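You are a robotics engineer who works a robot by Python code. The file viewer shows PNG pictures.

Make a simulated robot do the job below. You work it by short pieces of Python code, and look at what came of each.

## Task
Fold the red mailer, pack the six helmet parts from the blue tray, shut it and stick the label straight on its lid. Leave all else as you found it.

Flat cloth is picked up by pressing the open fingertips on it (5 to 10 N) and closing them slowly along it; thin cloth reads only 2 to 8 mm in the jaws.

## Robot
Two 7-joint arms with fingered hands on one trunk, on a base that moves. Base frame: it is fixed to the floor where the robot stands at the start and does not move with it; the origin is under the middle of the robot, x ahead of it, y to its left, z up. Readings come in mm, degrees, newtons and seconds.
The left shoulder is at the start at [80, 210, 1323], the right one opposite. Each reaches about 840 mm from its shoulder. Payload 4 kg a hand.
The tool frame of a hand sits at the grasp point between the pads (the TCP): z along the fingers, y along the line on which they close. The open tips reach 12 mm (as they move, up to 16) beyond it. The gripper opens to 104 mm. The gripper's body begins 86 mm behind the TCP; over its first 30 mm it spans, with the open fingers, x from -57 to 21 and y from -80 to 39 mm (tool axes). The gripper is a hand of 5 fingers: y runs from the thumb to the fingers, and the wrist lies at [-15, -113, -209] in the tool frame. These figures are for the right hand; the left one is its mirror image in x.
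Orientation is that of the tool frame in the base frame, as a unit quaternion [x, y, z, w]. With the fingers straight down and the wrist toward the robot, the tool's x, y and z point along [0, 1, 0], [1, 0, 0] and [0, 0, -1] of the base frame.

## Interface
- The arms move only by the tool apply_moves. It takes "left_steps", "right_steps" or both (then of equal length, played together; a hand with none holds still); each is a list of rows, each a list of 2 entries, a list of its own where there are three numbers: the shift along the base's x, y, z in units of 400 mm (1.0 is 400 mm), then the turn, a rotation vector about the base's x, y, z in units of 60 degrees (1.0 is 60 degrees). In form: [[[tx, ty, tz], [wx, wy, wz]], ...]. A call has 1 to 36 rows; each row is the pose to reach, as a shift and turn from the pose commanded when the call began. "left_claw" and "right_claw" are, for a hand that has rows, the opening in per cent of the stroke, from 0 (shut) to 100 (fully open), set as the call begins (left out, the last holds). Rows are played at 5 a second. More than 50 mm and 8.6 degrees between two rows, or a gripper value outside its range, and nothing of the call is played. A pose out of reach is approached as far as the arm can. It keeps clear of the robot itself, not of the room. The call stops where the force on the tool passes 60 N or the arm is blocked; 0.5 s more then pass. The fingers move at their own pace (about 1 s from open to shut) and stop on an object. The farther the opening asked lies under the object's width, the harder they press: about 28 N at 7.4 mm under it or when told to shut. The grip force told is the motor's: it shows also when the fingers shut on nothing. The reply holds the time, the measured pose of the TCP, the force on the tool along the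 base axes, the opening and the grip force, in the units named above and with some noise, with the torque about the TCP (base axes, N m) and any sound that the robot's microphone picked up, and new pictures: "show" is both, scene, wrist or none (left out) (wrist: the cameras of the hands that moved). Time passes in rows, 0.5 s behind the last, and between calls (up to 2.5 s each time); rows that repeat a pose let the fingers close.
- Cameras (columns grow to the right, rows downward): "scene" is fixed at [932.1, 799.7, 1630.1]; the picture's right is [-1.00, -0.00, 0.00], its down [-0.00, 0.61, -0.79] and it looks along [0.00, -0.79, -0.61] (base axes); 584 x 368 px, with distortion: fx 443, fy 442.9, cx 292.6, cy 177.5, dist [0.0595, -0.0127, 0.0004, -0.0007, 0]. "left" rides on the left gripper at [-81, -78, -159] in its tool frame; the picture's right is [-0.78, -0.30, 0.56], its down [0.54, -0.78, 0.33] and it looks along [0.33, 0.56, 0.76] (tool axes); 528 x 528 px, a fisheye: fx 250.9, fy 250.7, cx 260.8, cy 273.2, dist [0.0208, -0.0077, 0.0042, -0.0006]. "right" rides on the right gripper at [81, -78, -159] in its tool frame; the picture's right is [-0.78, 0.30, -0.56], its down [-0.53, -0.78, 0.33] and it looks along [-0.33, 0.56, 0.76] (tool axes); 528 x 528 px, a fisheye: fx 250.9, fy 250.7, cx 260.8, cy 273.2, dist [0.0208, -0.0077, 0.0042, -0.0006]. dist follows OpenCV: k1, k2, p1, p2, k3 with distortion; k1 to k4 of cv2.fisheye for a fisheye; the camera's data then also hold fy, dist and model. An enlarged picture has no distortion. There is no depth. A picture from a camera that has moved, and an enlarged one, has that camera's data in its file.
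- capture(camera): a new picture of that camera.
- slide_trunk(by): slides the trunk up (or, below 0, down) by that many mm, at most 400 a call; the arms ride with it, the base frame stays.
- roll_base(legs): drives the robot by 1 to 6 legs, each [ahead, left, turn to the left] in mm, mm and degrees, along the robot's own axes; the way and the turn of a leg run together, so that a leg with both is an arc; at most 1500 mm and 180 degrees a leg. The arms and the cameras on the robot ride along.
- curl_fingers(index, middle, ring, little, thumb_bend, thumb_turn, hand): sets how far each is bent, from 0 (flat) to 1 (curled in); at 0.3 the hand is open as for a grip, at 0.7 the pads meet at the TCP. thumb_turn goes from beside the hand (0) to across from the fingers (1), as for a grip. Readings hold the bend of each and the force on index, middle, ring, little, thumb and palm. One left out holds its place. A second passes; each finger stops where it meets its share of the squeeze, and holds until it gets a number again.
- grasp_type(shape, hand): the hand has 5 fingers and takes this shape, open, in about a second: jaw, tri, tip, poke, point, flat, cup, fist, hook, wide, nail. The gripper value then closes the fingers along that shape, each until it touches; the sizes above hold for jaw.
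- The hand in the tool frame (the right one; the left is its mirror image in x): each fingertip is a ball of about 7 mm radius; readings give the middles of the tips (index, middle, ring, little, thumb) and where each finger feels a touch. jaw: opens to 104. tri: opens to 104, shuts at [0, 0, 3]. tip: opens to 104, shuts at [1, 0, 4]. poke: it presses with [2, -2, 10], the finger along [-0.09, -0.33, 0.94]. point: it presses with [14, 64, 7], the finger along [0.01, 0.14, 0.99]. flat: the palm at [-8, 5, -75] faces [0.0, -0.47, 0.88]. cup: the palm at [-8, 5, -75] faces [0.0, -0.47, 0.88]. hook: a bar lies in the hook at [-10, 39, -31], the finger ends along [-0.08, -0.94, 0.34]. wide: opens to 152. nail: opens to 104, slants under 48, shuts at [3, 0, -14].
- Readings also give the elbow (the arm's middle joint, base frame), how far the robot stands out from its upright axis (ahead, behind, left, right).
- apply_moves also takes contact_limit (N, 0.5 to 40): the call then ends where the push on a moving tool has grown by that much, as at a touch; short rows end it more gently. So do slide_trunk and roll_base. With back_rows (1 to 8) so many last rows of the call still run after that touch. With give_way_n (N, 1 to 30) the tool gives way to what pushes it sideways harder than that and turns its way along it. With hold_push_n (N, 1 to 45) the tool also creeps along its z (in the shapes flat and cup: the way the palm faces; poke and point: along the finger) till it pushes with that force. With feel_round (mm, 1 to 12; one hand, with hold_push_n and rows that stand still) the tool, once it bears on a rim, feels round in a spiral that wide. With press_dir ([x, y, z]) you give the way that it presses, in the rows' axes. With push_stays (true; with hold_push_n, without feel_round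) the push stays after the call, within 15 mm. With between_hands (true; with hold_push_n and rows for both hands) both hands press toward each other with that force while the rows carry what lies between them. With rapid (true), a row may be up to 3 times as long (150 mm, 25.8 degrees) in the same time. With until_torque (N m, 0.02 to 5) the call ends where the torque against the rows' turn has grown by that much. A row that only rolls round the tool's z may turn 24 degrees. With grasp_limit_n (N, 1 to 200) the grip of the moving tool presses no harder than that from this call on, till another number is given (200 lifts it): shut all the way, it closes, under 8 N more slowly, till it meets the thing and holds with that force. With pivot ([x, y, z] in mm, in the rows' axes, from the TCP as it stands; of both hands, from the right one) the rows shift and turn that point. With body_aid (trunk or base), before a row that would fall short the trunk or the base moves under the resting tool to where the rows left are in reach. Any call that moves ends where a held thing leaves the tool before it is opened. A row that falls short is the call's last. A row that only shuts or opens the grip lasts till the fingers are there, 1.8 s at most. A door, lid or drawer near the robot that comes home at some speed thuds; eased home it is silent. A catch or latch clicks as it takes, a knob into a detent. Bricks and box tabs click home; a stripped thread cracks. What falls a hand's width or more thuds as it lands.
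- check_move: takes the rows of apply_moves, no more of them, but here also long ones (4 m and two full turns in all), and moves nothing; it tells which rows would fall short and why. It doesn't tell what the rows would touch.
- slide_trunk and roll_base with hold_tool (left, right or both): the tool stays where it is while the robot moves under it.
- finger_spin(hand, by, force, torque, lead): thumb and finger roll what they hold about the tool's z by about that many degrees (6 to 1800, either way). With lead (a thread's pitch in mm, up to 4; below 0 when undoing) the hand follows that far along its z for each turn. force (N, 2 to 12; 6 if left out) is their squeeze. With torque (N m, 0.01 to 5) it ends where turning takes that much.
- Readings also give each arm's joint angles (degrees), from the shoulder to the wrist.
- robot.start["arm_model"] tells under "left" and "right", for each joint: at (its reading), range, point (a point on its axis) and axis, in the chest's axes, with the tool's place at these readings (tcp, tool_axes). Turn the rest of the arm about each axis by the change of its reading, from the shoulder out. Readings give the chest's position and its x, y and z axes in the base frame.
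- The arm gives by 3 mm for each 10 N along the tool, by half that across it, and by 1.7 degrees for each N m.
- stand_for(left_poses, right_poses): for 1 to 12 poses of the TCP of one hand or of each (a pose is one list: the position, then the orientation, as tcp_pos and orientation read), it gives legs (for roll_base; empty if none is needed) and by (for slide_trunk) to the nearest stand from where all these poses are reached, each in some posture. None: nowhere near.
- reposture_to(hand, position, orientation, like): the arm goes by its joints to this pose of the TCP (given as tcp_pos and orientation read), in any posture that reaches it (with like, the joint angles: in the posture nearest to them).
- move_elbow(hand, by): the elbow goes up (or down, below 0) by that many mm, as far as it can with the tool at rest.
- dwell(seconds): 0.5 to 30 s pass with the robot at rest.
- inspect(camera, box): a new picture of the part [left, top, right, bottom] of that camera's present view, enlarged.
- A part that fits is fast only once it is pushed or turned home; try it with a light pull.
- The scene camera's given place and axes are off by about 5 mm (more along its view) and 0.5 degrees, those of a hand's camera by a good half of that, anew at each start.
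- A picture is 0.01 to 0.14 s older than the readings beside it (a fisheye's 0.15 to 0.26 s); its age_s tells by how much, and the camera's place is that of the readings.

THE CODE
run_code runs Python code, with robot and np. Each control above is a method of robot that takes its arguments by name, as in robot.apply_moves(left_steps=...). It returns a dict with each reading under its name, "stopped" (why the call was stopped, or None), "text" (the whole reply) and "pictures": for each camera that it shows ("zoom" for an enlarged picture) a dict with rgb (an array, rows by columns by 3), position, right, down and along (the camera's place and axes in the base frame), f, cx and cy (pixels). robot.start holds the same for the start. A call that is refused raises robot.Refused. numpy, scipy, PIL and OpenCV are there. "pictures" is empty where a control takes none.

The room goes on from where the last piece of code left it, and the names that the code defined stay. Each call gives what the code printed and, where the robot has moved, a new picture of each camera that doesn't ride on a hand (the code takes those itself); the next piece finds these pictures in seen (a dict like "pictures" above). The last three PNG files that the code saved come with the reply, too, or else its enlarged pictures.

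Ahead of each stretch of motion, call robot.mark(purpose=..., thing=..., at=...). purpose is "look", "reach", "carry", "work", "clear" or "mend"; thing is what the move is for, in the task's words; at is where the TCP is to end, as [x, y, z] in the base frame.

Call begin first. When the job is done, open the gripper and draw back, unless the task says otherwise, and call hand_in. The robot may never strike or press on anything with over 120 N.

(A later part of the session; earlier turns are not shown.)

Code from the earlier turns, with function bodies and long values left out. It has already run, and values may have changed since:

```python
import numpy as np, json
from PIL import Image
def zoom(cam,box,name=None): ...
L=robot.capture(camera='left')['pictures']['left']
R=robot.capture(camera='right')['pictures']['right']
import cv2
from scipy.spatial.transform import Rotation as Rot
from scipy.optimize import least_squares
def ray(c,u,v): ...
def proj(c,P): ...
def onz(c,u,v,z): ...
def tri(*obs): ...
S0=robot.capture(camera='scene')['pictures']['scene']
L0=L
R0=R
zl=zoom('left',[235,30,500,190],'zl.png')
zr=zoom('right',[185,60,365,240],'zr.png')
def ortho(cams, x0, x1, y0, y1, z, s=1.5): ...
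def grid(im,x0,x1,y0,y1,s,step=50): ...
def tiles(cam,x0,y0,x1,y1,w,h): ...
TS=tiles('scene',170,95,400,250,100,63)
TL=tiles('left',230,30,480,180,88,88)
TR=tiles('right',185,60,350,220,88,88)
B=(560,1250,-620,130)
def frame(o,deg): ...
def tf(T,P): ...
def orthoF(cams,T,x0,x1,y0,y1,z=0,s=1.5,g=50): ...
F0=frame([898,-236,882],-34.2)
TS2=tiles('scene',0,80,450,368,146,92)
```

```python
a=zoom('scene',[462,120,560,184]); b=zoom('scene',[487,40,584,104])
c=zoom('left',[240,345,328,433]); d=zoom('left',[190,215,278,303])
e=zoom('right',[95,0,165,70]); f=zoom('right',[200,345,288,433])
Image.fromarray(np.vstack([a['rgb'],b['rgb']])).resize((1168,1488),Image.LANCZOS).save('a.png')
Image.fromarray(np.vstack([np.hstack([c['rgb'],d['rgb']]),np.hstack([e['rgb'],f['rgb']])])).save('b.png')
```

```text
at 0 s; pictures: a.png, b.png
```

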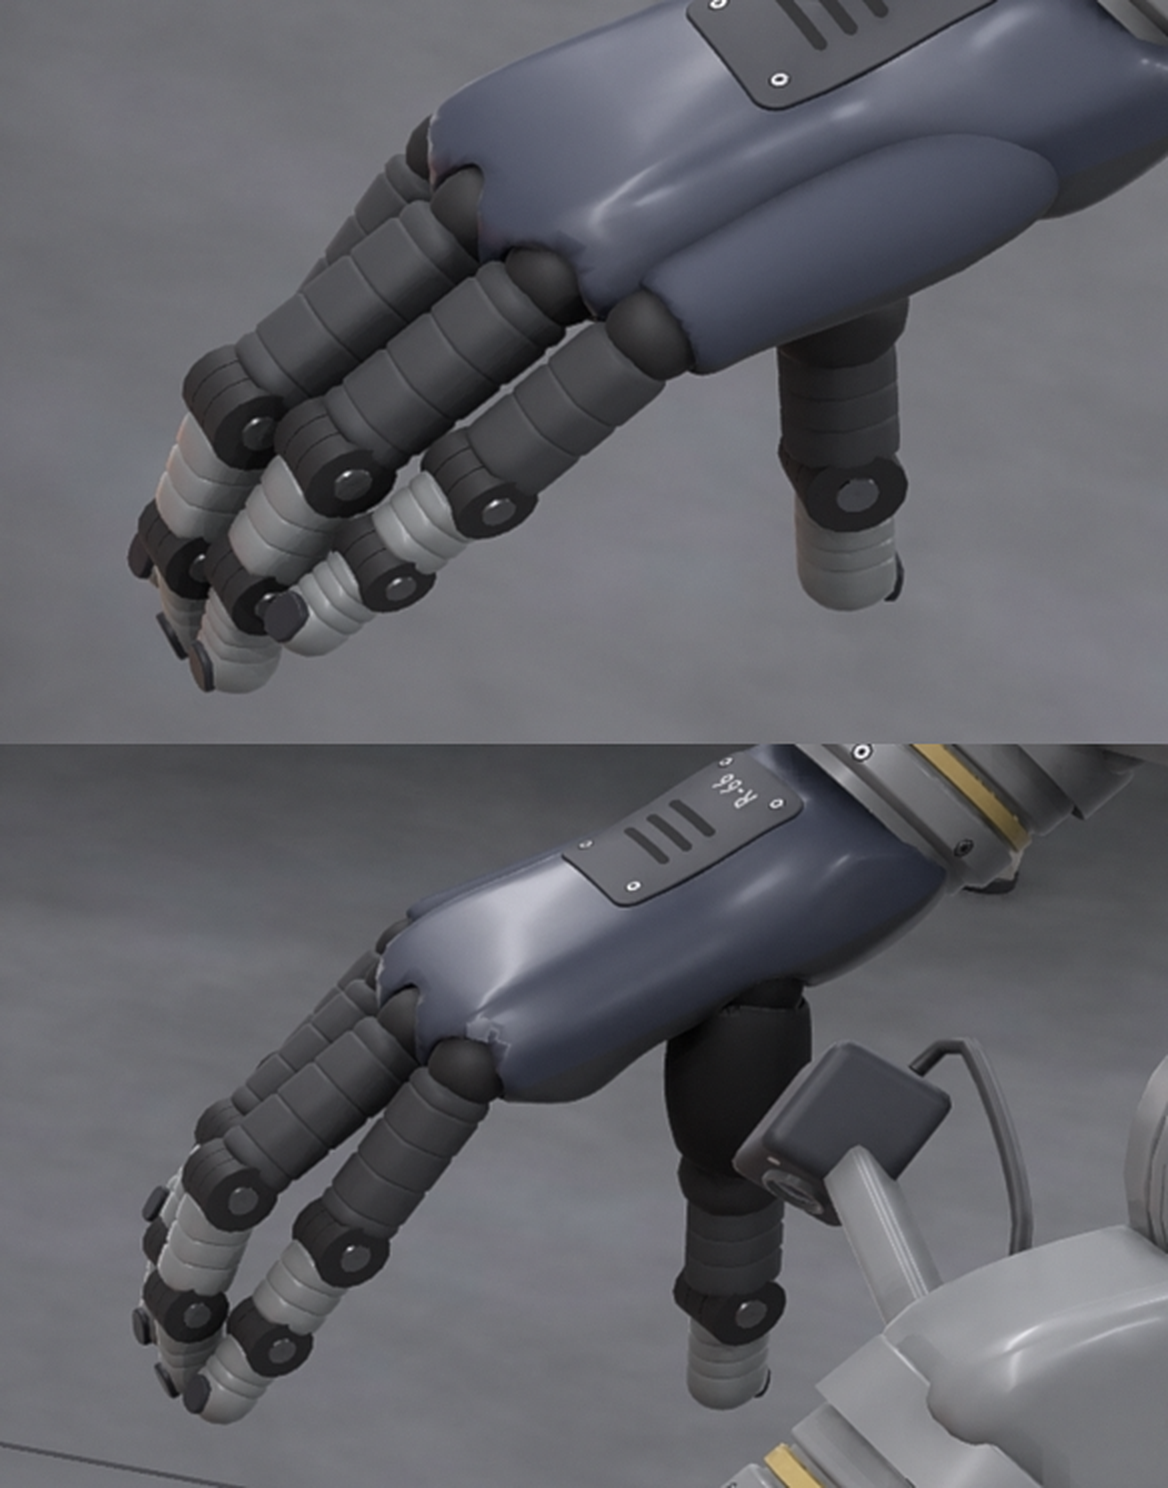

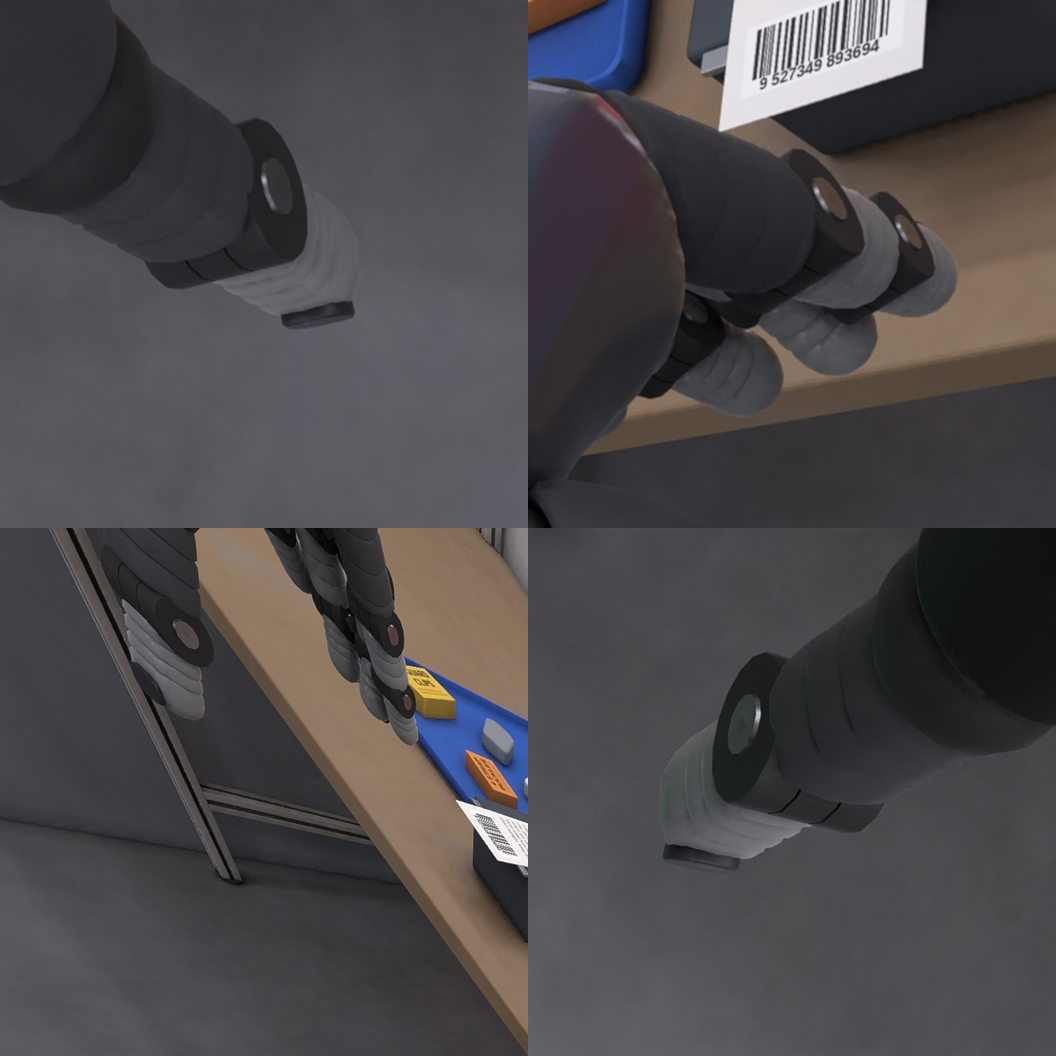

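```python
Image.fromarray(np.hstack([orthoF([L0],frame([0,0,0],0),-300,1000,-700,600,0,0.5,100),orthoF([R0],frame([0,0,0],0),-300,1000,-700,600,0,0.5,100)])).save('a.png')
Image.fromarray(np.hstack([orthoF([c],frame([0,0,0],0),-300,500,-400,400,300,0.6,100) for c in (L0,R0,S0)])).save('b.png')
z=zoom('scene',[440,250,584,368],'c.png')
for nm,l,r in [('leg foot',(908/2,627/2),(310/2,657/2)),('table corner',None,None)][:1]:
    print(nm,onz(L0,*l,0),onz(R0,*r,0))
```

```text
leg foot [ 513.2 -315.4    0. ] [ 501.7 -333.     0. ]
at 0 s; pictures: a.png, b.png, c.png
```

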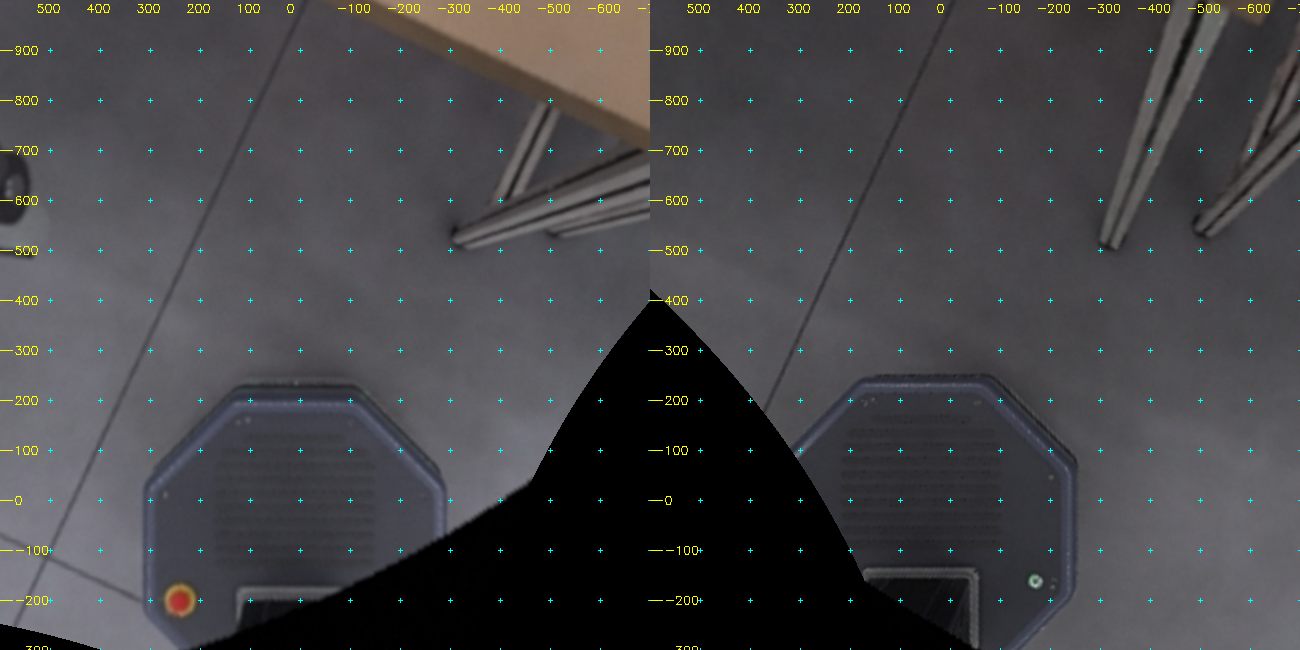

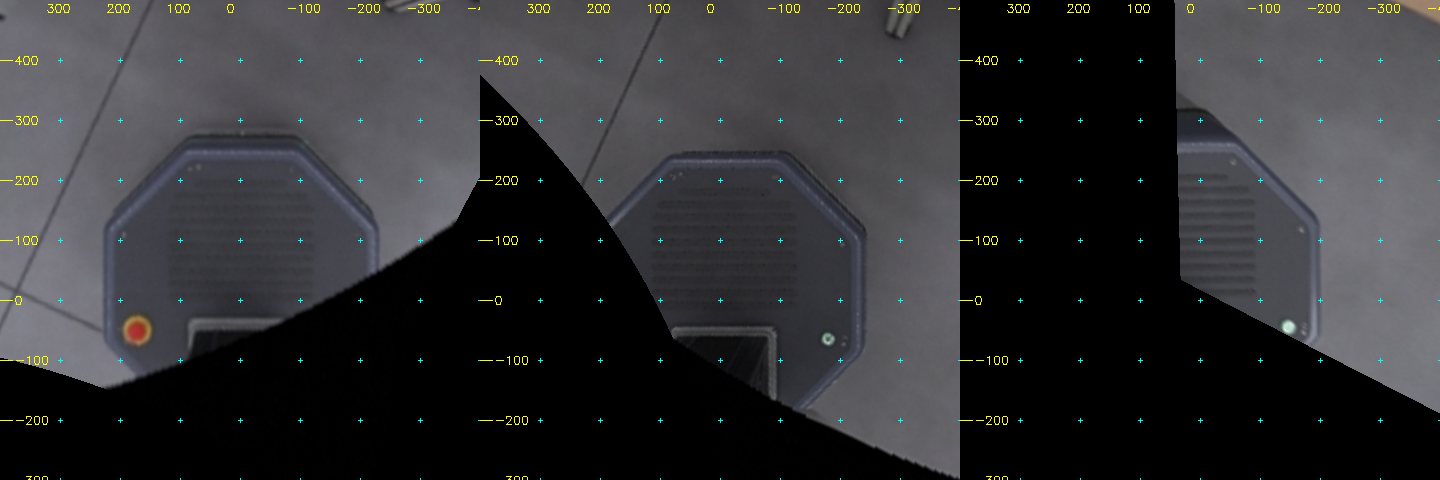

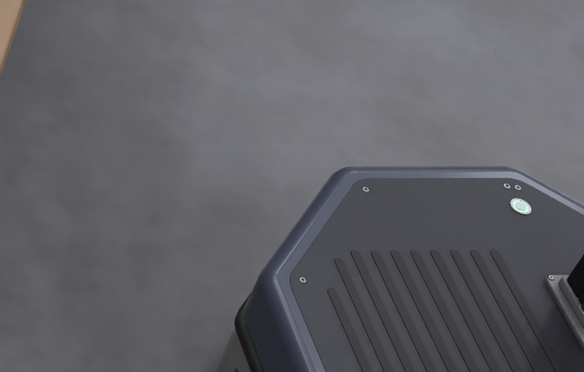

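```python
AM=robot.start['arm_model']
def fk_all(h,q):
    m=AM[h]; T=np.eye(4); pts=[];axs=[]
    for i in range(7):
        a=np.array(m['axis'][i]);a=a/np.linalg.norm(a);p=np.array(m['point'][i])
        pts.append(T[:3,:3]@p+T[:3,3]);axs.append(T[:3,:3]@a)
        Rr=Rot.from_rotvec(a*np.radians(q[i]-m['at'][i])).as_matrix()
        J=np.eye(4);J[:3,:3]=Rr;J[:3,3]=p-Rr@p; T=T@J
    E=np.eye(4);E[:3,:3]=Rot.from_matrix(np.array(m['tool_axes']).T).as_matrix();E[:3,3]=m['tcp']
    return T@E,np.array(pts),np.array(axs)
def ik(h,Tc,q0=None,iters=80):
    m=AM[h];rg=np.array(m['range']);mid=rg.mean(1);hw=(rg[:,1]-rg[:,0])/2
    q=np.array(m['at'] if q0 is None else q0,float)
    for it in range(iters):
        T,P,A=fk_all(h,q)
        e=np.r_[(Tc[:3,3]-T[:3,3])/200,Rot.from_matrix(Tc[:3,:3]@T[:3,:3].T).as_rotvec()]
        J=np.vstack([np.cross(A,T[:3,3]-P).T/200,A.T])
        Ji=J.T@np.linalg.inv(J@J.T+1e-3*np.eye(6))
        x=(q-mid)/hw
        g=-0.1*x**5*(it<iters-15)
        dq=Ji@e+(np.eye(7)-Ji@J)@g
        dq*=min(1,0.3/np.abs(dq).max()) if np.abs(dq).max()>0 else 1
        q=np.clip(q+np.degrees(dq),rg[:,0],rg[:,1])
    T,P,A=fk_all(h,q)
    return q,np.linalg.norm(Tc[:3,3]-T[:3,3]),np.degrees(Rot.from_matrix(Tc[:3,:3]@T[:3,:3].T).magnitude()),P
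R_DOWN=np.array([[0,1,0],[1,0,0],[0,0,-1.]]).T
def ori(yaw=0,pitch=0,roll=0):
    # yaw: heading of tool y; pitch>0: tool z tilts toward tool y (fingers up, thumb low); roll about horizontal heading
    return (Rot.from_euler('z',yaw,degrees=True)*Rot.from_euler('x',roll,degrees=True)*Rot.from_euler('y',-pitch,degrees=True)).as_matrix()@R_DOWN
def pose(p,Rm,off=(0,0,0)):
    T=np.eye(4);T[:3,:3]=Rm;T[:3,3]=np.array(p,float)-Rm@np.array(off,float);return T
iF0=np.linalg.inv(F0)
print('other table corner',tri((S0,426,126),(zl,310,52)), tf(iF0,tri((S0,426,126),(zl,310,52))[0]))
for nm,s,l,r in [('label FL',(388,237.5),(512/2,448/2),(292/2,140/2)),('label FR',(397,216),(512/2,448/2),(292/2,140/2))]:
    print(nm,tri((S0,*s),(L0,*l),(R0,*r)))
print('board top right',tf(iF0,tri((S0,156,88),(L0,460/2,55/2),(R0,658/2,97/2))[0]))
print('board bot right',tf(iF0,tri((S0,213,195),(L0,537/2,225/2),(R0,515/2,175/2))[0]))
for su,sz in ((-460,1323),(-420,1323),(-460,1273)):
  Ch=frame([su,20,sz-882],0); iC=np.linalg.inv(Ch); print('stand',su,sz)
  for h,nm,P in [('left','hold',pose([0,120,10],ori(-90))),('left','hold60',pose([0,120,10],ori(-60))),('right','front',pose([-160,-40,5],ori(0,25))),('right','back',pose([160,-170,5],ori(0,-25))),
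               ('right','backside',pose([130,-210,5],ori(-90,-40))),('right','side',pose([40,-290,5],ori(90,25))),('left','side',pose([0,290,5],ori(-90,25))),
               ('left','tray',pose([-3,568,15],ori(0))),('left','label',pose([-330,170,90],ori(0,70))),('right','lid',pose([84,-150,200],ori(60,70))),('left','box',pose([0,0,20],ori(0)))]:
    q,e,a,Pj=ik(h,iC@P); print(h,nm,q,round(e,1),round(a,1),'elbow',tf(Ch,Pj[3]))
```

```text
other table corner (array([ 597.4, -187.9, 1097.1]), [52.4, 52.4]) [-275.7 -129.2  215.1]
label FL (array([726. ,  85.8, 926.4]), [13.6, 18.6, 13.7])
label FR (array([697.6,  65. , 955.1]), [2.9, 8.0, 9.4])
board top right [272.9 248.1 262.2]
board bot right [123.2 254.1   0.2]
stand -460 1323
left hold [ 16.   25.  -22.9  74.   46.3 -92.1 -80.7] 0.0 0.0 elbow [-278.1  268.4  161.6]
left hold60 [  5.3  12.9  -7.4  87.7  32.8 -80.3 -57.5] 0.0 0.0 elbow [-334.8  237.6  144.3]
right front [ 33.5 -58.9 -29.6 106.9 -20.1   6.2  -9.9] 0.0 0.0 elbow [-609.3  -50.7  300.9]
right back [ -2.2  52.9   5.7  32.9  -4.4 -73.7  -1. ] 0.0 0.0 elbow [-155.  -178.6  245. ]
right backside [ -2.1  47.5  25.2  43.9 -15.4 -89.5  74.9] 0.0 0.0 elbow [-173.3 -173.4  225.9]
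right side [  34.    62.7    7.6    2.    40.5 -100.  -133.5] 33.7 6.0 elbow [-167.4 -331.3  286.4]
left side [  42.4   40.4  -27.2   38.    73.2 -104.8 -115.2] 0.0 0.0 elbow [-254.5  359.4  201.3]
left tray [ 41.5  33.6  20.1  62.7  21.2 -76.  -62.1] 0.0 0.0 elbow [-264.9  325.1  180.9]
left label [ -49.   -46.9  -37.1   81.1 -130.7 -111.2  130.2] 0.0 0.0 elbow [-523.8  412.1  247.5]
right lid [ 18.3  23.4  11.   64.3 102.7 -89.1 -93. ] 0.0 0.0 elbow [-284.7 -217.7  158.4]
left box [-27.9  14.8 -13.4  87.8 -21.  -74.3  42.4] 0.0 0.0 elbow [-328.8  207.7  146.1]
stand -420 1323
left hold [ 15.1  16.9 -18.8  83.6  42.6 -95.5 -81.1] 0.0 0.0 elbow [-276.6  254.9  148.7]
left hold60 [  2.7   5.3  -3.9  95.9  31.7 -81.4 -58. ] 0.0 0.0 elbow [-333.9  232.3  140.6]
right front [ 26.2 -63.4 -26.5 107.2  -0.5  12.6 -26.5] 0.0 0.0 elbow [-594.2  -75.5  322.6]
right back [ -3.2  42.8   6.   50.   -3.7 -80.8  -1.4] 0.0 0.0 elbow [-153.  -176.7  208.2]
right backside [ -4.6  39.   25.3  58.1 -12.7 -95.1  73.5] 0.0 0.0 elbow [-168.6 -166.8  197. ]
right side [  40.2   46.   -14.6   26.7   62.  -108.6 -123. ] 0.0 0.0 elbow [-190.7 -324.   219.5]
left side [  51.8   33.6  -34.2   50.2   74.6 -107.  -112.1] 0.0 0.0 elbow [-256.7  357.2  182.1]
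left tray [ 43.   29.4  22.8  69.2  22.3 -80.3 -65.4] 0.0 0.0 elbow [-240.8  314.4  170.8]
left label [ -42.6  -49.2  -42.1   76.  -134.9 -115.   132. ] 0.3 0.1 elbow [-507.4  400.8  256.1]
right lid [ 19.7  16.4  11.3  73.2 103.8 -90.7 -90.4] 0.0 0.0 elbow [-278.7 -207.9  148.1]
left box [-29.6   9.2 -15.6  94.2 -23.6 -76.7  45.6] 0.0 0.0 elbow [-314.2  221.1  141.9]
stand -460 1273
left hold [ 21.5  29.1 -30.8  80.3  51.5 -96.4 -72.8] 0.0 0.0 elbow [-263.9  288.1  120.8]
left hold60 [  8.   16.2 -10.8  94.   33.3 -87.8 -51.7] 0.0 0.0 elbow [-318.2  243.3   97.6]
right front [ 33.7 -65.1 -32.6 116.7 -36.1   1.4   1.9] 0.0 0.0 elbow [-620.6  -43.6  279.8]
right back [ -2.7  53.9   6.2  40.7  -4.7 -82.6  -1.4] 0.0 0.0 elbow [-151.7 -176.3  198.9]
right backside [ -5.5  50.3  30.8  50.8 -20.5 -97.2  72.3] 0.0 0.0 elbow [-164.1 -158.3  187. ]
right side [  37.    53.8  -15.    22.9   65.7 -109.3 -118.2] 0.0 0.0 elbow [-200.9 -332.4  199.1]
left side [  49.8   42.1  -40.1   49.    84.6 -105.2 -105.1] 0.0 0.0 elbow [-269.3  383.9  158.3]
left tray [ 42.8  35.6  17.   69.   21.2 -83.2 -57.2] 0.0 0.0 elbow [-261.2  334.5  136.2]
left label [ -53.9  -51.2  -39.    92.6 -133.2 -111.   121.9] 0.0 0.0 elbow [-515.5  434.7  214.8]
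right lid [ 17.6  24.5  11.5  72.5 102.  -86.8 -84. ] 0.0 0.0 elbow [-279.2 -217.9  110.4]
left box [-29.7  18.1 -11.3  93.8 -20.  -83.   38.6] 0.0 0.0 elbow [-314.9  197.   100. ]
at 0 s; pictures: none, as the robot has not moved
```

```python
p,e=tri((R0,762/2,402/2),(zl,310,52)); print('other table back corner',p,e,tf(iF0,p))
print('front corner',tf(iF0,onz(S0,426,121,p[2])))
ST=dict(robot.start)
def Tof(r,h):
    T=np.eye(4);T[:3,:3]=Rot.from_quat(r[h+'_orientation']).as_matrix();T[:3,3]=r[h+'_tcp_pos'];return T
FB=F0.copy()   # box frame (z=0 : table top, to be refined)
CMD={h:Tof(ST,h) for h in ('left','right')}
LOG=[]
def inB(T): return np.linalg.inv(FB)@T
def toW(T): return FB@T
def tips(h,r=None):
    r=r or ST; return tf(inB(Tof(r,h)),r[h+'_fingertips'])
def ypr(Rm):
    a=Rot.from_matrix(Rm@R_DOWN.T).as_euler('ZXY',degrees=True); return np.array([a[0],-a[2],a[1]])
def show(r=None,hands=('left','right')):
    r=r or ST
    print('t',r.get('time'),'stopped:',r.get('stopped'),[ (k,r[k]) for k in r if 'sound' in k or 'heard' in k])
    for h in hands:
        if h+'_tcp_pos' not in r: continue
        T=inB(Tof(r,h))
        print(' ',h,'tcp',T[:3,3],'ypr',ypr(T[:3,:3]),'F',FB[:3,:3].T@np.array(r[h+'_ft_force']),'gap',r.get(h+'_finger_gap'),'grip',r.get(h+'_grasp_force'),'ff',r.get(h+'_finger forces'),'q',r.get(h+'_joint angles'))
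def upd(r):
    global ST
    ST={**{k:v for k,v in ST.items() if not ('sound' in k or 'heard' in k or 'touch' in k or 'mean' in k)},**r}; LOG.append({k:v for k,v in r.items() if k!='pictures'}); return r
def sync(*hs):
    for h in hs or ('left','right'): CMD[h]=Tof(ST,h)
def interp(A,B,s):
    T=np.eye(4);T[:3,3]=A[:3,3]*(1-s)+B[:3,3]*s
    T[:3,:3]=Rot.from_rotvec(s*Rot.from_matrix(B[:3,:3]@A[:3,:3].T).as_rotvec()).as_matrix()@A[:3,:3];return T
def dist(A,B): return np.linalg.norm(A[:3,3]-B[:3,3]),np.degrees(Rot.from_matrix(B[:3,:3]@A[:3,:3].T).magnitude())
def path(h,wps,step=40,ang=8,start=None):
    # wps: poses in the box frame, or (pose, step)
    cur=inB(CMD[h]) if start is None else start; out=[]
    for w in wps:
        st=step
        if isinstance(w,tuple): w,st=w
        d,a=dist(cur,w); n=max(1,int(np.ceil(max(d/st,a/ang)-1e-6)))
        out+=[interp(cur,w,(i+1)/n) for i in range(n)]; cur=w
    return out
def rows(h,ps):
    C=CMD[h]; o=[]
    for P in ps:
        W=toW(P); o.append([((W[:3,3]-C[:3,3])/400).tolist(),(np.degrees(Rot.from_matrix(W[:3,:3]@C[:3,:3].T).as_rotvec())/60).tolist()])
    return o
def _args(left,right):
    n=max(len(left or []),len(right or [])); a={}
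    for h,ps in (('left',left),('right',right)):
        if ps: a[h+'_steps']=rows(h,list(ps)+[ps[-1]]*(n-len(ps)))
    return a
def check(left=None,right=None):
    r=robot.check_move(**_args(left,right)); print(r['text']); return r
def move(left=None,right=None,quiet=False,**kw):
    r=upd(robot.apply_moves(**_args(left,right),**kw))
    for h,ps in (('left',left),('right',right)):
        if ps:
            if r['stopped'] or 'hold_push_n' in kw or 'give_way_n' in kw: sync(h)
            else:
                CMD[h]=toW(ps[-1]); d,a=dist(CMD[h],Tof(r,h))
                if d>4 or a>3: print('!! off',h,round(d,1),round(a,1))
    if not quiet: show(r,[h for h,ps in (('left',left),('right',right)) if ps])
    return r
def mark(purpose,thing,p): robot.mark(purpose=purpose,thing=thing,at=[float(x) for x in tf(FB,p[:3,3] if np.ndim(p)==2 else p)])
def pq(P):
    W=toW(P); return W[:3,3].tolist()+Rot.from_matrix(W[:3,:3]).as_quat().tolist()
r=robot.stand_for(left_poses=[pq(pose([0,120,10],ori(-70))),pq(pose([0,290,5],ori(-70,20))),pq(pose([-3,568,15],ori(0)))],right_poses=[pq(pose([-160,-40,5],ori(30,20))),pq(pose([160,-170,5],ori(0,-20))),pq(pose([40,-290,5],ori(45,20))),pq(pose([0,-130,30],ori(90)))])
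print(r['text'])
```

```text
other table back corner [1173.2 -769.8  875. ] [4.6, 4.6] [ 527.7 -286.8   -7. ]
front corner [-194.  -436.3   -7. ]
legs: [[600.0, 0.0, 0.0]]
by: -100.0
at 0 s; pictures: scene
```

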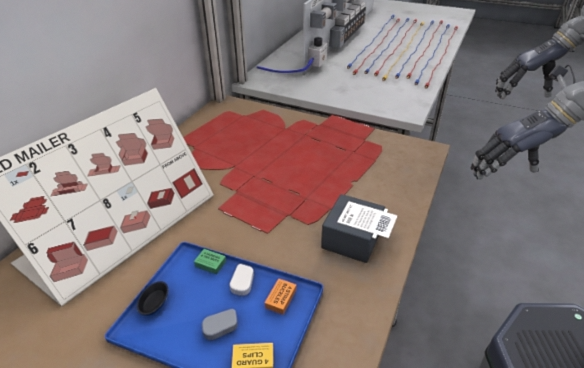

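```python
tgt=tf(F0,[-470,10,0]); x0,y0,h0=ST['robot x, y, heading']; th=np.radians(-34.2)
d=tgt[:2]-np.array([0,0.]); 
Rh=np.array([[np.cos(-th/2),-np.sin(-th/2)],[np.sin(-th/2),np.cos(-th/2)]])
al=Rh@d/(np.sin(th/2)/(th/2)); print(tgt,al)
mark('reach','red mailer',[20,60,190])
r=upd(robot.roll_base(legs=[[float(al[0]),float(al[1]),-34.2]])); sync(); print(r['text']); show()
print(tf(iF0,ST['chest position']))
```

```text
[514.9  36.4 882. ] [488.6 189. ]
time: 3.8
left_tcp_pos: [954.8, -203.2, 1070.8]
left_orientation: [0.881, 0.473, -0.001, -0.002]
left_ft_force: [1.0, 0.7, -0.9]
left_wrist_torque: [0.02, 0.0, 0.03]
left_finger_gap: 103.8
left_grasp_force: 0.0
left_shape: jaw
left_bend: [0.3, 0.3, 0.3, 0.3, 0.3, 0.97]
left_finger forces: [0.0, 0.0, 0.0, 0.0, 0.1, 0.0]
left_fingertips: [[-6.8, 58.0, 3.3], [11.5, 59.4, 4.7], [27.9, 60.4, 0.0], [43.2, 57.0, -19.0], [-0.6, -59.0, 1.3]]
left_joint angles: [-19.4, 30.9, -9.8, 104.4, -12.4, -101.7, 23.2]
left_elbow: [786.4, 57.5, 1054.1]
right_tcp_pos: [626.1, -382.6, 1069.2]
right_orientation: [0.88, 0.475, -0.002, -0.002]
right_ft_force: [0.6, 0.0, -0.5]
right_wrist_torque: [-0.01, 0.03, 0.02]
right_finger_gap: 103.7
right_grasp_force: 0.0
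right_shape: jaw
right_bend: [0.3, 0.3, 0.3, 0.3, 0.3, 0.97]
right_finger forces: [0.0, 0.0, 0.0, 0.0, 0.1, 0.1]
right_fingertips: [[5.8, 57.8, 3.8], [-10.9, 59.1, 3.4], [-28.1, 59.6, 0.5], [-42.9, 57.2, -18.9], [-0.3, -59.1, 2.3]]
right_joint angles: [15.6, 3.9, 22.7, 141.8, 22.5, -113.4, -23.7]
right_elbow: [478.8, -184.2, 1023.0]
trunk travel left (down, up): [-698.0, 142.0]
robot x, y, heading: [521.3, 32.6, -33.4]
stands out: [569.0, 270.0, 292.0, 352.0]
chest position: [523.3, 30.2, 1323.2]
chest axes: [[0.8354, -0.5497, -0.0025], [0.5497, 0.8354, 0.0003], [0.0019, -0.0017, 1.0]]
t 3.8 stopped: None []
  left tcp [ 28.5  59.1 188.8] ypr [ 0.7 -0.3  0. ] F [ 0.4  1.1 -0.9] gap 103.8 grip 0.0 ff [0.0, 0.0, 0.0, 0.0, 0.1, 0.0] q [-19.4, 30.9, -9.8, 104.4, -12.4, -101.7, 23.2]
  right tcp [-142.5 -274.1  187.2] ypr [ 0.9 -0.3 -0.1] F [ 0.5  0.3 -0.5] gap 103.7 grip 0.0 ff [0.0, 0.0, 0.0, 0.0, 0.1, 0.1] q [15.6, 3.9, 22.7, 141.8, 22.5, -113.4, -23.7]
[-459.5    9.6  441.2]
at 4 s; pictures: scene
```

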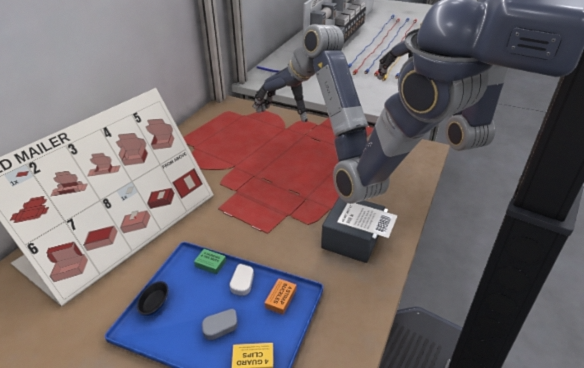

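```python
def cap(c): return robot.capture(camera=c)['pictures'][c]
def both(name='w.png',k=1.4):
    L=cap('left');R=cap('right'); im=np.hstack([L['rgb'],R['rgb']])
    Image.fromarray(im).resize((int(im.shape[1]*k),int(im.shape[0]*k)),Image.LANCZOS).save(name); return L,R
L1,R1=both()
def tiles_for(cam,c,pts,w=88):
    uv=proj(c,pts); out=[]; done=[]
    for p in uv:
        if not(5<p[0]<c['rgb'].shape[1]-5 and 5<p[1]<c['rgb'].shape[0]-5): continue
        if any(np.abs(p-q).max()<w*0.3 for q in done): continue
        done.append(p); W_,H_=c['rgb'].shape[1],c['rgb'].shape[0]
        x=int(np.clip(p[0]-w/2,0,W_-w));y=int(np.clip(p[1]-w/2,0,H_-w))
        try: out.append(zoom(cam,[x,y,x+w,y+w]))
        except robot.Refused: pass
    return out
G=np.array([[u,v,0] for u in np.arange(-180,420,40) for v in np.arange(-300,301,40)])
TL1=tiles_for('left',L1,tf(F0,G),130); TR1=tiles_for('right',R1,tf(F0,G),130); print(len(TL1),len(TR1))
Image.fromarray(orthoF([L1]+TL1,F0,-220,420,-340,340,0,1.6)).save('a.png')
Image.fromarray(orthoF([R1]+TR1,F0,-220,420,-340,340,0,1.6)).save('b.png')
```

```text
45 30
at 4 s; pictures: w.png, a.png, b.png
```

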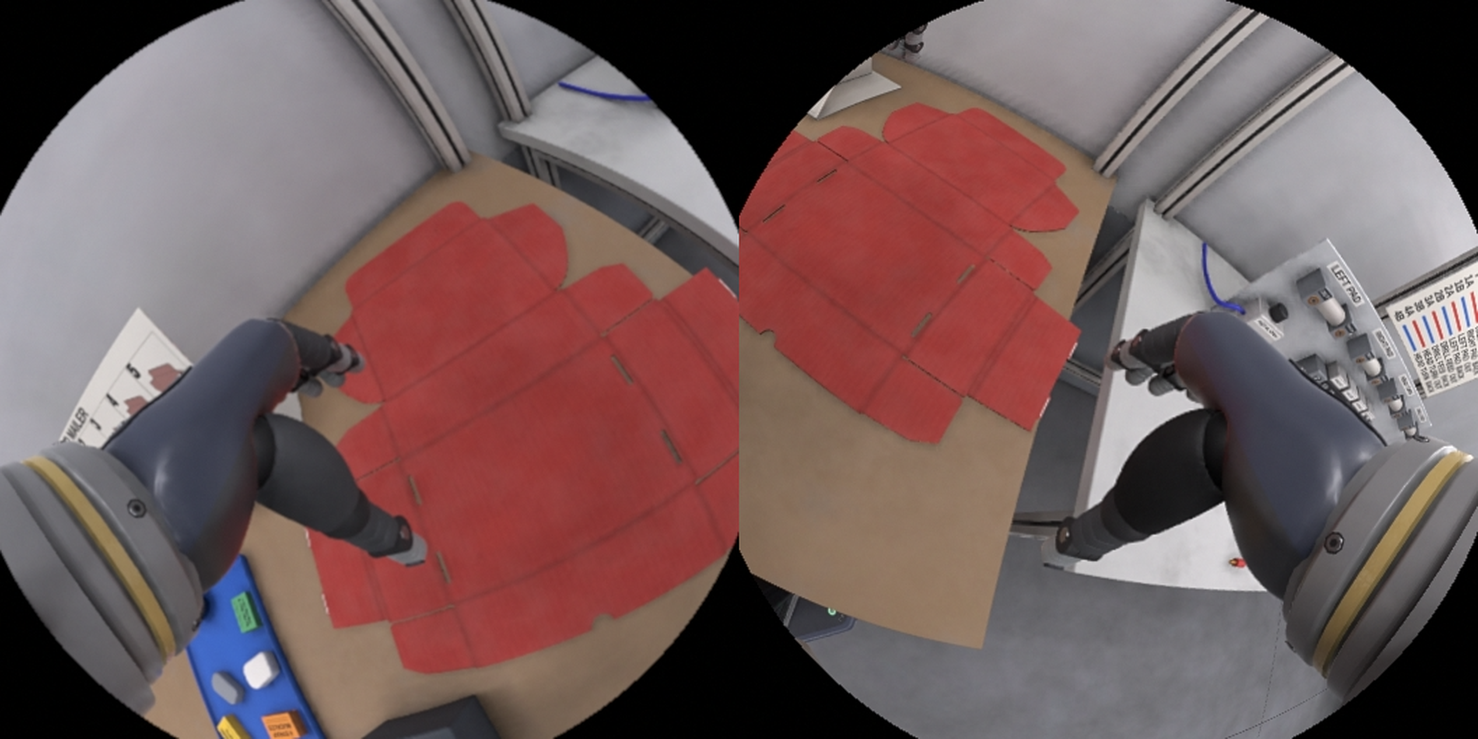

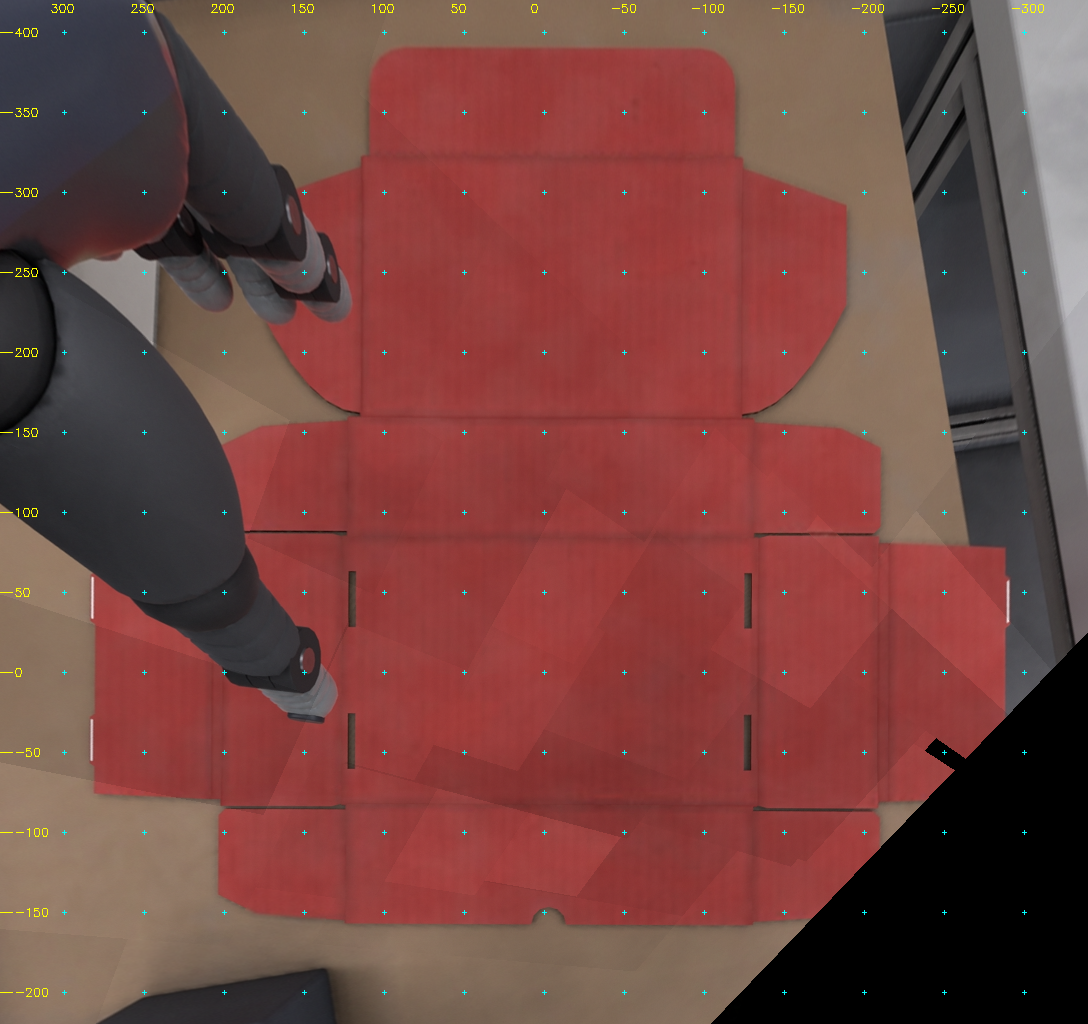

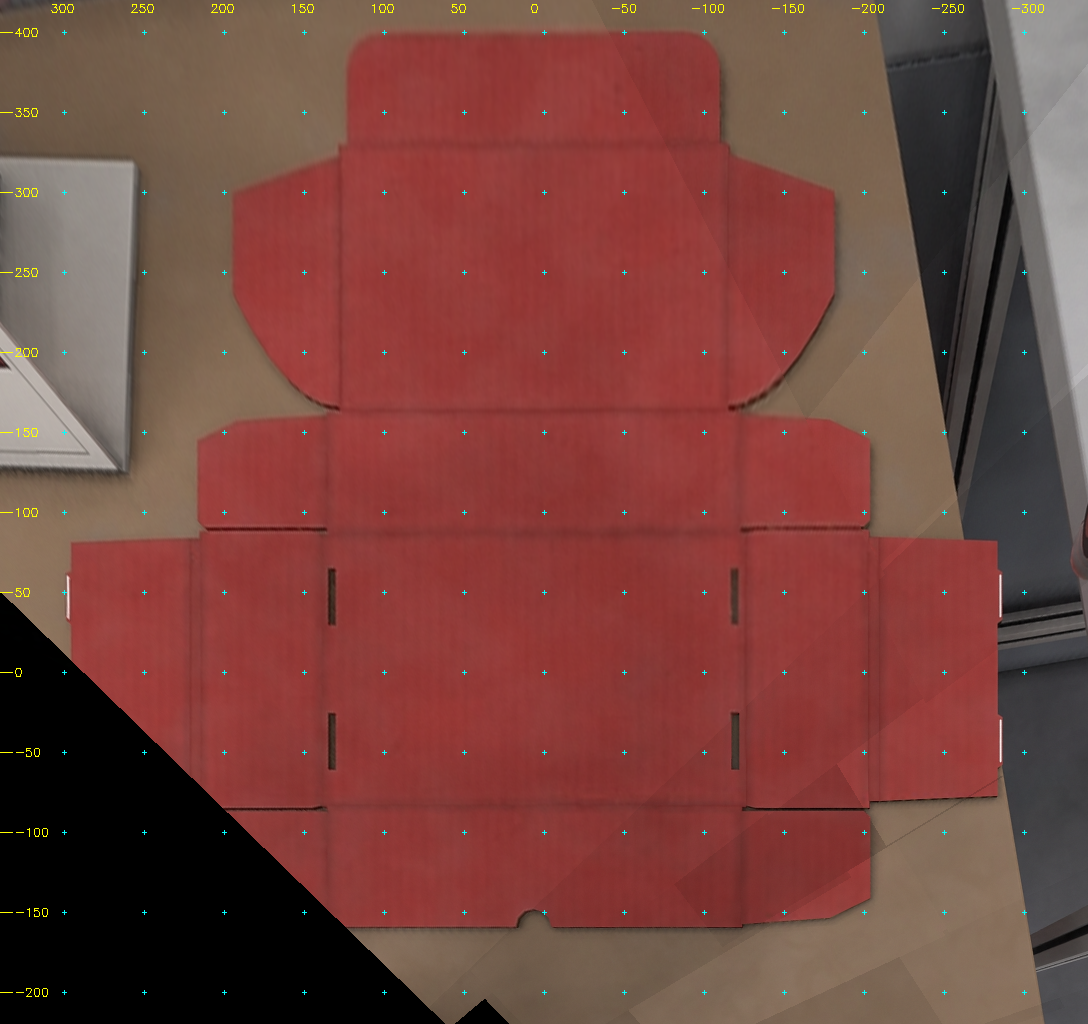

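```python
def redness(im):
    f=im.astype(np.float32); return np.clip(((f[...,0]-f[...,1])/(f[...,0]+f[...,1]+25)-0.17)/0.16,0,1)
feat=[(su*44.5,sv*125) for su in(1,-1) for sv in (1,-1)]+[(-152,0)]+[(u,sv*v) for sv in(1,-1) for u,v in [(385,108),(295,185),(148,202),(79,287),(-79,287),(-148,202),(322,120),(162,130),(84,212),(-84,212)]]
views={'S':([S0]+TS,'scene',None),'L0':([L0]+TL,'left',robot.start),'R0':([R0]+TR,'right',robot.start),'L1':([L1]+TL1,'left',dict(ST)),'R1':([R1]+TR1,'right',dict(ST))}
s=3; OB=(-220,440,-340,340)
OR={k:orthoF(v[0],F0,*OB,0,s,0) for k,v in views.items()}
RM={k:redness(v) for k,v in OR.items()}
def px(u,v): return int(round((OB[1]-u)*s)),int(round((OB[3]-v)*s))
obs=[]
for i,(u,v) in enumerate(feat):
    ref='R1' if not (u<0 and v>150) else 'R0'
    if (u,v)==(-148,202): ref='S'
    du,dv={'R1':(2,6),'R0':(2,3),'S':(0,0)}[ref]
    r0,c0=px(u+du,v+dv); w=(24 if i<4 else 16)*s
    tp=RM[ref][r0-w:r0+w,c0-w:c0+w]
    line=[]
    for k in views:
        m=16*s; sub=RM[k][r0-w-m:r0+w+m,c0-w-m:c0+w+m]
        if OR[k][r0-w:r0+w,c0-w:c0+w].sum(2).min()==0: continue
        res=cv2.matchTemplate(sub,tp,cv2.TM_CCOEFF_NORMED); _,mx,_,loc=cv2.minMaxLoc(res)
        if mx>(0.7 if i<4 else 0.95):
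            uu=u+du-(loc[1]-m)/s; vv=v+dv-(loc[0]-m)/s; obs.append((i,k,uu,vv)); line.append(f'{k}:{uu-u:.1f},{vv-v:.1f}')
    print((u,v),line)
def camT(c):
    T=np.eye(4);T[:3,:3]=Rot.from_matrix(np.array([c['right'],c['down'],c['along']]).T).as_matrix();T[:3,3]=c['position'];return T
def dT(x):
    T=np.eye(4);T[:3,:3]=Rot.from_rotvec(np.radians(x[3:6])).as_matrix();T[:3,3]=x[:3];return T
VC={k:camT(v[0][0]) for k,v in views.items()}
OD=[]
for i,k,uu,vv in obs:
    d=tf(np.linalg.inv(VC[k]),tf(F0,[uu,vv,0])); OD.append((i,k,d/np.linalg.norm(d)))
names=['scene','left','right']; vk=list(views)
def ba(zprior=None):
    def res(x):
        C={n:x[6*j:6*j+6] for j,n in enumerate(names)}; N={k:x[18+6*j:24+6*j] for j,k in enumerate(vk)}
        z=x[48]; P=x[49:].reshape(-1,2); r=[]
        TT={k:np.linalg.inv(VC[k]@dT(C[views[k][1]])@dT(N[k])) for k in vk}
        for i,k,d in OD:
            p=tf(TT[k],tf(F0,[P[i,0],P[i,1],z])); r+=list(np.cross(p,d)/0.35)
        r+=list(C['scene']/[4,4,7,.4,.4,.4])+list(C['left']/[2.5,2.5,3.5,.25,.25,.25])+list(C['right']/[2.5,2.5,3.5,.25,.25,.25])
        for k in vk: r+=list(N[k]/([.3,.3,.3,.06,.06,.06] if k!='S' else [.01]*6))
        r+=list((P-np.array(feat)).ravel()/100)
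        if zprior is not None: r.append((z-zprior)/0.3)
        return np.array(r)
    x0=np.r_[np.zeros(49),np.array(feat,float).ravel()]
    return least_squares(res,x0,loss='soft_l1')
so=ba(); x=so.x; np.set_printoptions(precision=2)
print('cost',so.cost,len(OD)); print(x[:18].reshape(3,6)); print('z',x[48]); print((x[49:].reshape(-1,2)-feat).T); np.set_printoptions(precision=1)
```

```text
(44.5, 125) ['S:-0.3,-0.7', 'L0:-3.0,-8.7', 'R0:2.7,3.0', 'L1:1.7,-6.3', 'R1:2.0,6.0']
(44.5, -125) ['S:-1.0,1.0', 'L0:-4.7,-4.7', 'R0:3.3,3.0', 'L1:-0.3,-2.0', 'R1:2.0,6.0']
(-44.5, 125) ['S:0.3,-1.0', 'L0:-1.7,-8.3', 'R0:2.3,3.0', 'R1:2.0,6.0']
(-44.5, -125) ['S:0.3,1.3', 'L0:-3.0,-3.7', 'R0:3.3,3.3', 'L1:1.7,-1.3', 'R1:2.0,6.0']
(-152, 0) ['S:1.0,-0.7', 'L0:-0.3,-5.7', 'R0:2.7,3.7', 'L1:4.0,-3.0', 'R1:2.0,6.0']
(385, 108) ['L0:-8.7,-10.0', 'R0:3.7,3.0', 'L1:-6.7,-8.0', 'R1:2.0,6.0']
(295, 185) ['L0:-6.3,-10.0', 'R0:3.0,2.7', 'R1:2.0,6.0']
(148, 202) ['S:-1.7,-0.7', 'L0:-3.7,-10.0', 'R0:2.7,2.7', 'L1:0.0,-10.0', 'R1:2.0,6.0']
(79, 287) ['S:-1.0,-1.0', 'L0:-1.7,-10.0', 'R0:2.3,2.7', 'R1:2.0,6.0']
(-79, 287) ['S:0.7,-1.0', 'L0:0.7,-9.7', 'R0:2.0,3.0', 'L1:4.7,-7.7']
(-148, 202) ['R0:4.0,5.0', 'L1:4.3,-4.7']
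(322, 120) ['S:-3.7,2.7', 'L0:-7.3,-10.0', 'R0:3.0,2.7', 'L1:-4.3,-8.0', 'R1:2.0,6.0']
(162, 130) ['S:-1.3,0.3', 'L0:-4.3,-8.7', 'R0:2.3,3.0', 'L1:-0.7,-7.3', 'R1:2.0,6.0']
(84, 212) ['S:-0.7,-0.3', 'L0:-2.7,-10.0', 'R0:2.3,2.7', 'R1:2.0,6.0']
(-84, 212) ['S:0.7,-1.7', 'L0:0.3,-8.7', 'R0:2.0,3.0']
(385, -108) ['S:-5.7,3.3', 'L0:-11.3,-5.7', 'R0:4.0,2.7', 'L1:-8.3,-3.3', 'R1:2.0,6.0']
(295, -185) ['S:-4.3,3.7', 'L0:-10.3,-3.7', 'R0:4.0,2.7', 'L1:-6.7,-1.7', 'R1:2.0,6.0']
(148, -202) ['S:-2.3,2.7', 'L0:-7.3,-3.0', 'R0:3.7,3.3', 'L1:-3.3,-0.7', 'R1:2.0,6.0']
(79, -287) ['S:-0.3,1.3', 'L0:-6.0,-1.3', 'R0:4.7,3.7', 'L1:-2.0,1.0', 'R1:2.0,6.0']
(-79, -287) ['S:0.7,2.3', 'L0:-4.0,-0.3', 'R0:3.0,3.7', 'R1:2.0,6.0']
(-148, -202) ['S:1.3,1.0', 'L0:-1.3,-2.0', 'R0:3.0,4.0', 'R1:2.0,6.0']
(322, -120) ['S:-4.7,4.0', 'L0:-10.7,-5.3', 'R0:3.3,2.3', 'L1:-6.7,-2.7', 'R1:2.0,6.0']
(162, -130) ['L0:-7.3,-5.3', 'R0:4.3,3.3', 'R1:2.0,6.0']
(84, -212) ['S:-1.7,3.0', 'L0:-6.7,-2.7', 'R0:3.3,3.3', 'L1:-2.0,-0.3', 'R1:2.0,6.0']
(-84, -212) ['S:0.3,1.3', 'L0:-3.7,-2.0', 'R0:2.3,3.3', 'R1:-13.3,-9.0']
cost 127.18039451129647 108
[[-1.3   2.05  1.9   0.13 -0.03  0.22]
 [-2.31 -0.84 -0.92 -0.08 -0.11 -0.2 ]
 [ 2.97  4.02  7.76  0.13 -0.09  0.11]]
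z -1.9733881684742258
[[ 3.54  2.73  3.81  3.59  4.22  1.57  2.65  3.09  3.63  4.45  5.12  2.44  3.08  3.62  4.14  0.35  0.68  1.63  2.28  3.2   4.02  0.96  1.93  2.05  2.77]
 [-2.51 -1.45 -2.57 -1.04 -1.82 -2.48 -2.42 -3.05 -2.78 -2.28 -1.28 -2.36 -2.3  -2.65 -2.58 -1.34 -0.82 -0.56  0.01  0.33 -0.39 -1.14 -1.4  -0.48 -0.87]]
at 4 s; pictures: none, as the robot has not moved
```

```python
CAL={n:x[6*j:6*j+6].copy() for j,n in enumerate(names)}
def fix(c,n):
    T=camT(c)@dT(CAL[n]); d=dict(c); d.update(position=T[:3,3],right=T[:3,0],down=T[:3,1],along=T[:3,2],cam=n); return d
FB=F0@frame([3.3,-1.8,-5],-0.15)   # z=0: table top (estimate)
print(FB)
# fingertip overlay to check the hand cameras
ims=[]
for h in ('left','right'):
    c=cap(h); P=tf(Tof(ST,h),ST[h+'_fingertips'])
    for j in (0,4):
        uv=proj(c,P[j])[0]; z=zoom(h,[int(uv[0]-44),int(uv[1]-44),int(uv[0]+44),int(uv[1]+44)]); im=z['rgb'].copy()
        for cc,col in ((z,(255,255,0)),(fix(z,h),(0,255,0))):
            for k in range(5):
                d=P[k]-cc['position']; d/=np.linalg.norm(d); a=np.cross(d,[0,0,1]);a/=np.linalg.norm(a);b=np.cross(d,a)
                ring=P[k]+7*(np.outer(np.cos(np.linspace(0,6.3,30)),a)+np.outer(np.sin(np.linspace(0,6.3,30)),b))
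                cv2.polylines(im,[proj(cc,ring).astype(np.int32)],True,col,1)
        ims.append(im)
Image.fromarray(np.vstack([np.hstack(ims[:2]),np.hstack(ims[2:])])).save('a.png')
pl=path('left',[pose([0,130,40],ori(-80))]); pr=path('right',[pose([-170,-60,70],ori(30,20))])
print(len(pl),len(pr)); check(pl,pr)
```

```text
[[   0.8    0.6    0.   899.7]
 [  -0.6    0.8    0.  -239.3]
 [   0.     0.     1.   877. ]
 [   0.     0.     0.     1. ]]
11 7
right hand would fall short: row 2, 3, 4, 5, 6, 7, 8, 9, 10, 11 (row 2: the arm would meet the robot's body; short by 22.0 mm and 3.0 degrees; another posture of the arm reaches the last pose; with body_aid the robot looks for a place from which the rows are in reach)
left fingertips at the last pose, as now bent (base frame): [[943.0, -180.0, 914.0], [958.0, -188.0, 913.0], [973.0, -196.0, 917.0], [988.0, -200.0, 936.0], [996.0, -76.0, 914.0]]
right fingertips at the last pose, as now bent (base frame): [[780.0, -190.0, 966.0], [780.0, -207.0, 965.0], [777.0, -224.0, 969.0], [768.0, -238.0, 986.0], [670.0, -187.0, 926.0]]
at 4 s; pictures: scene, a.png
```

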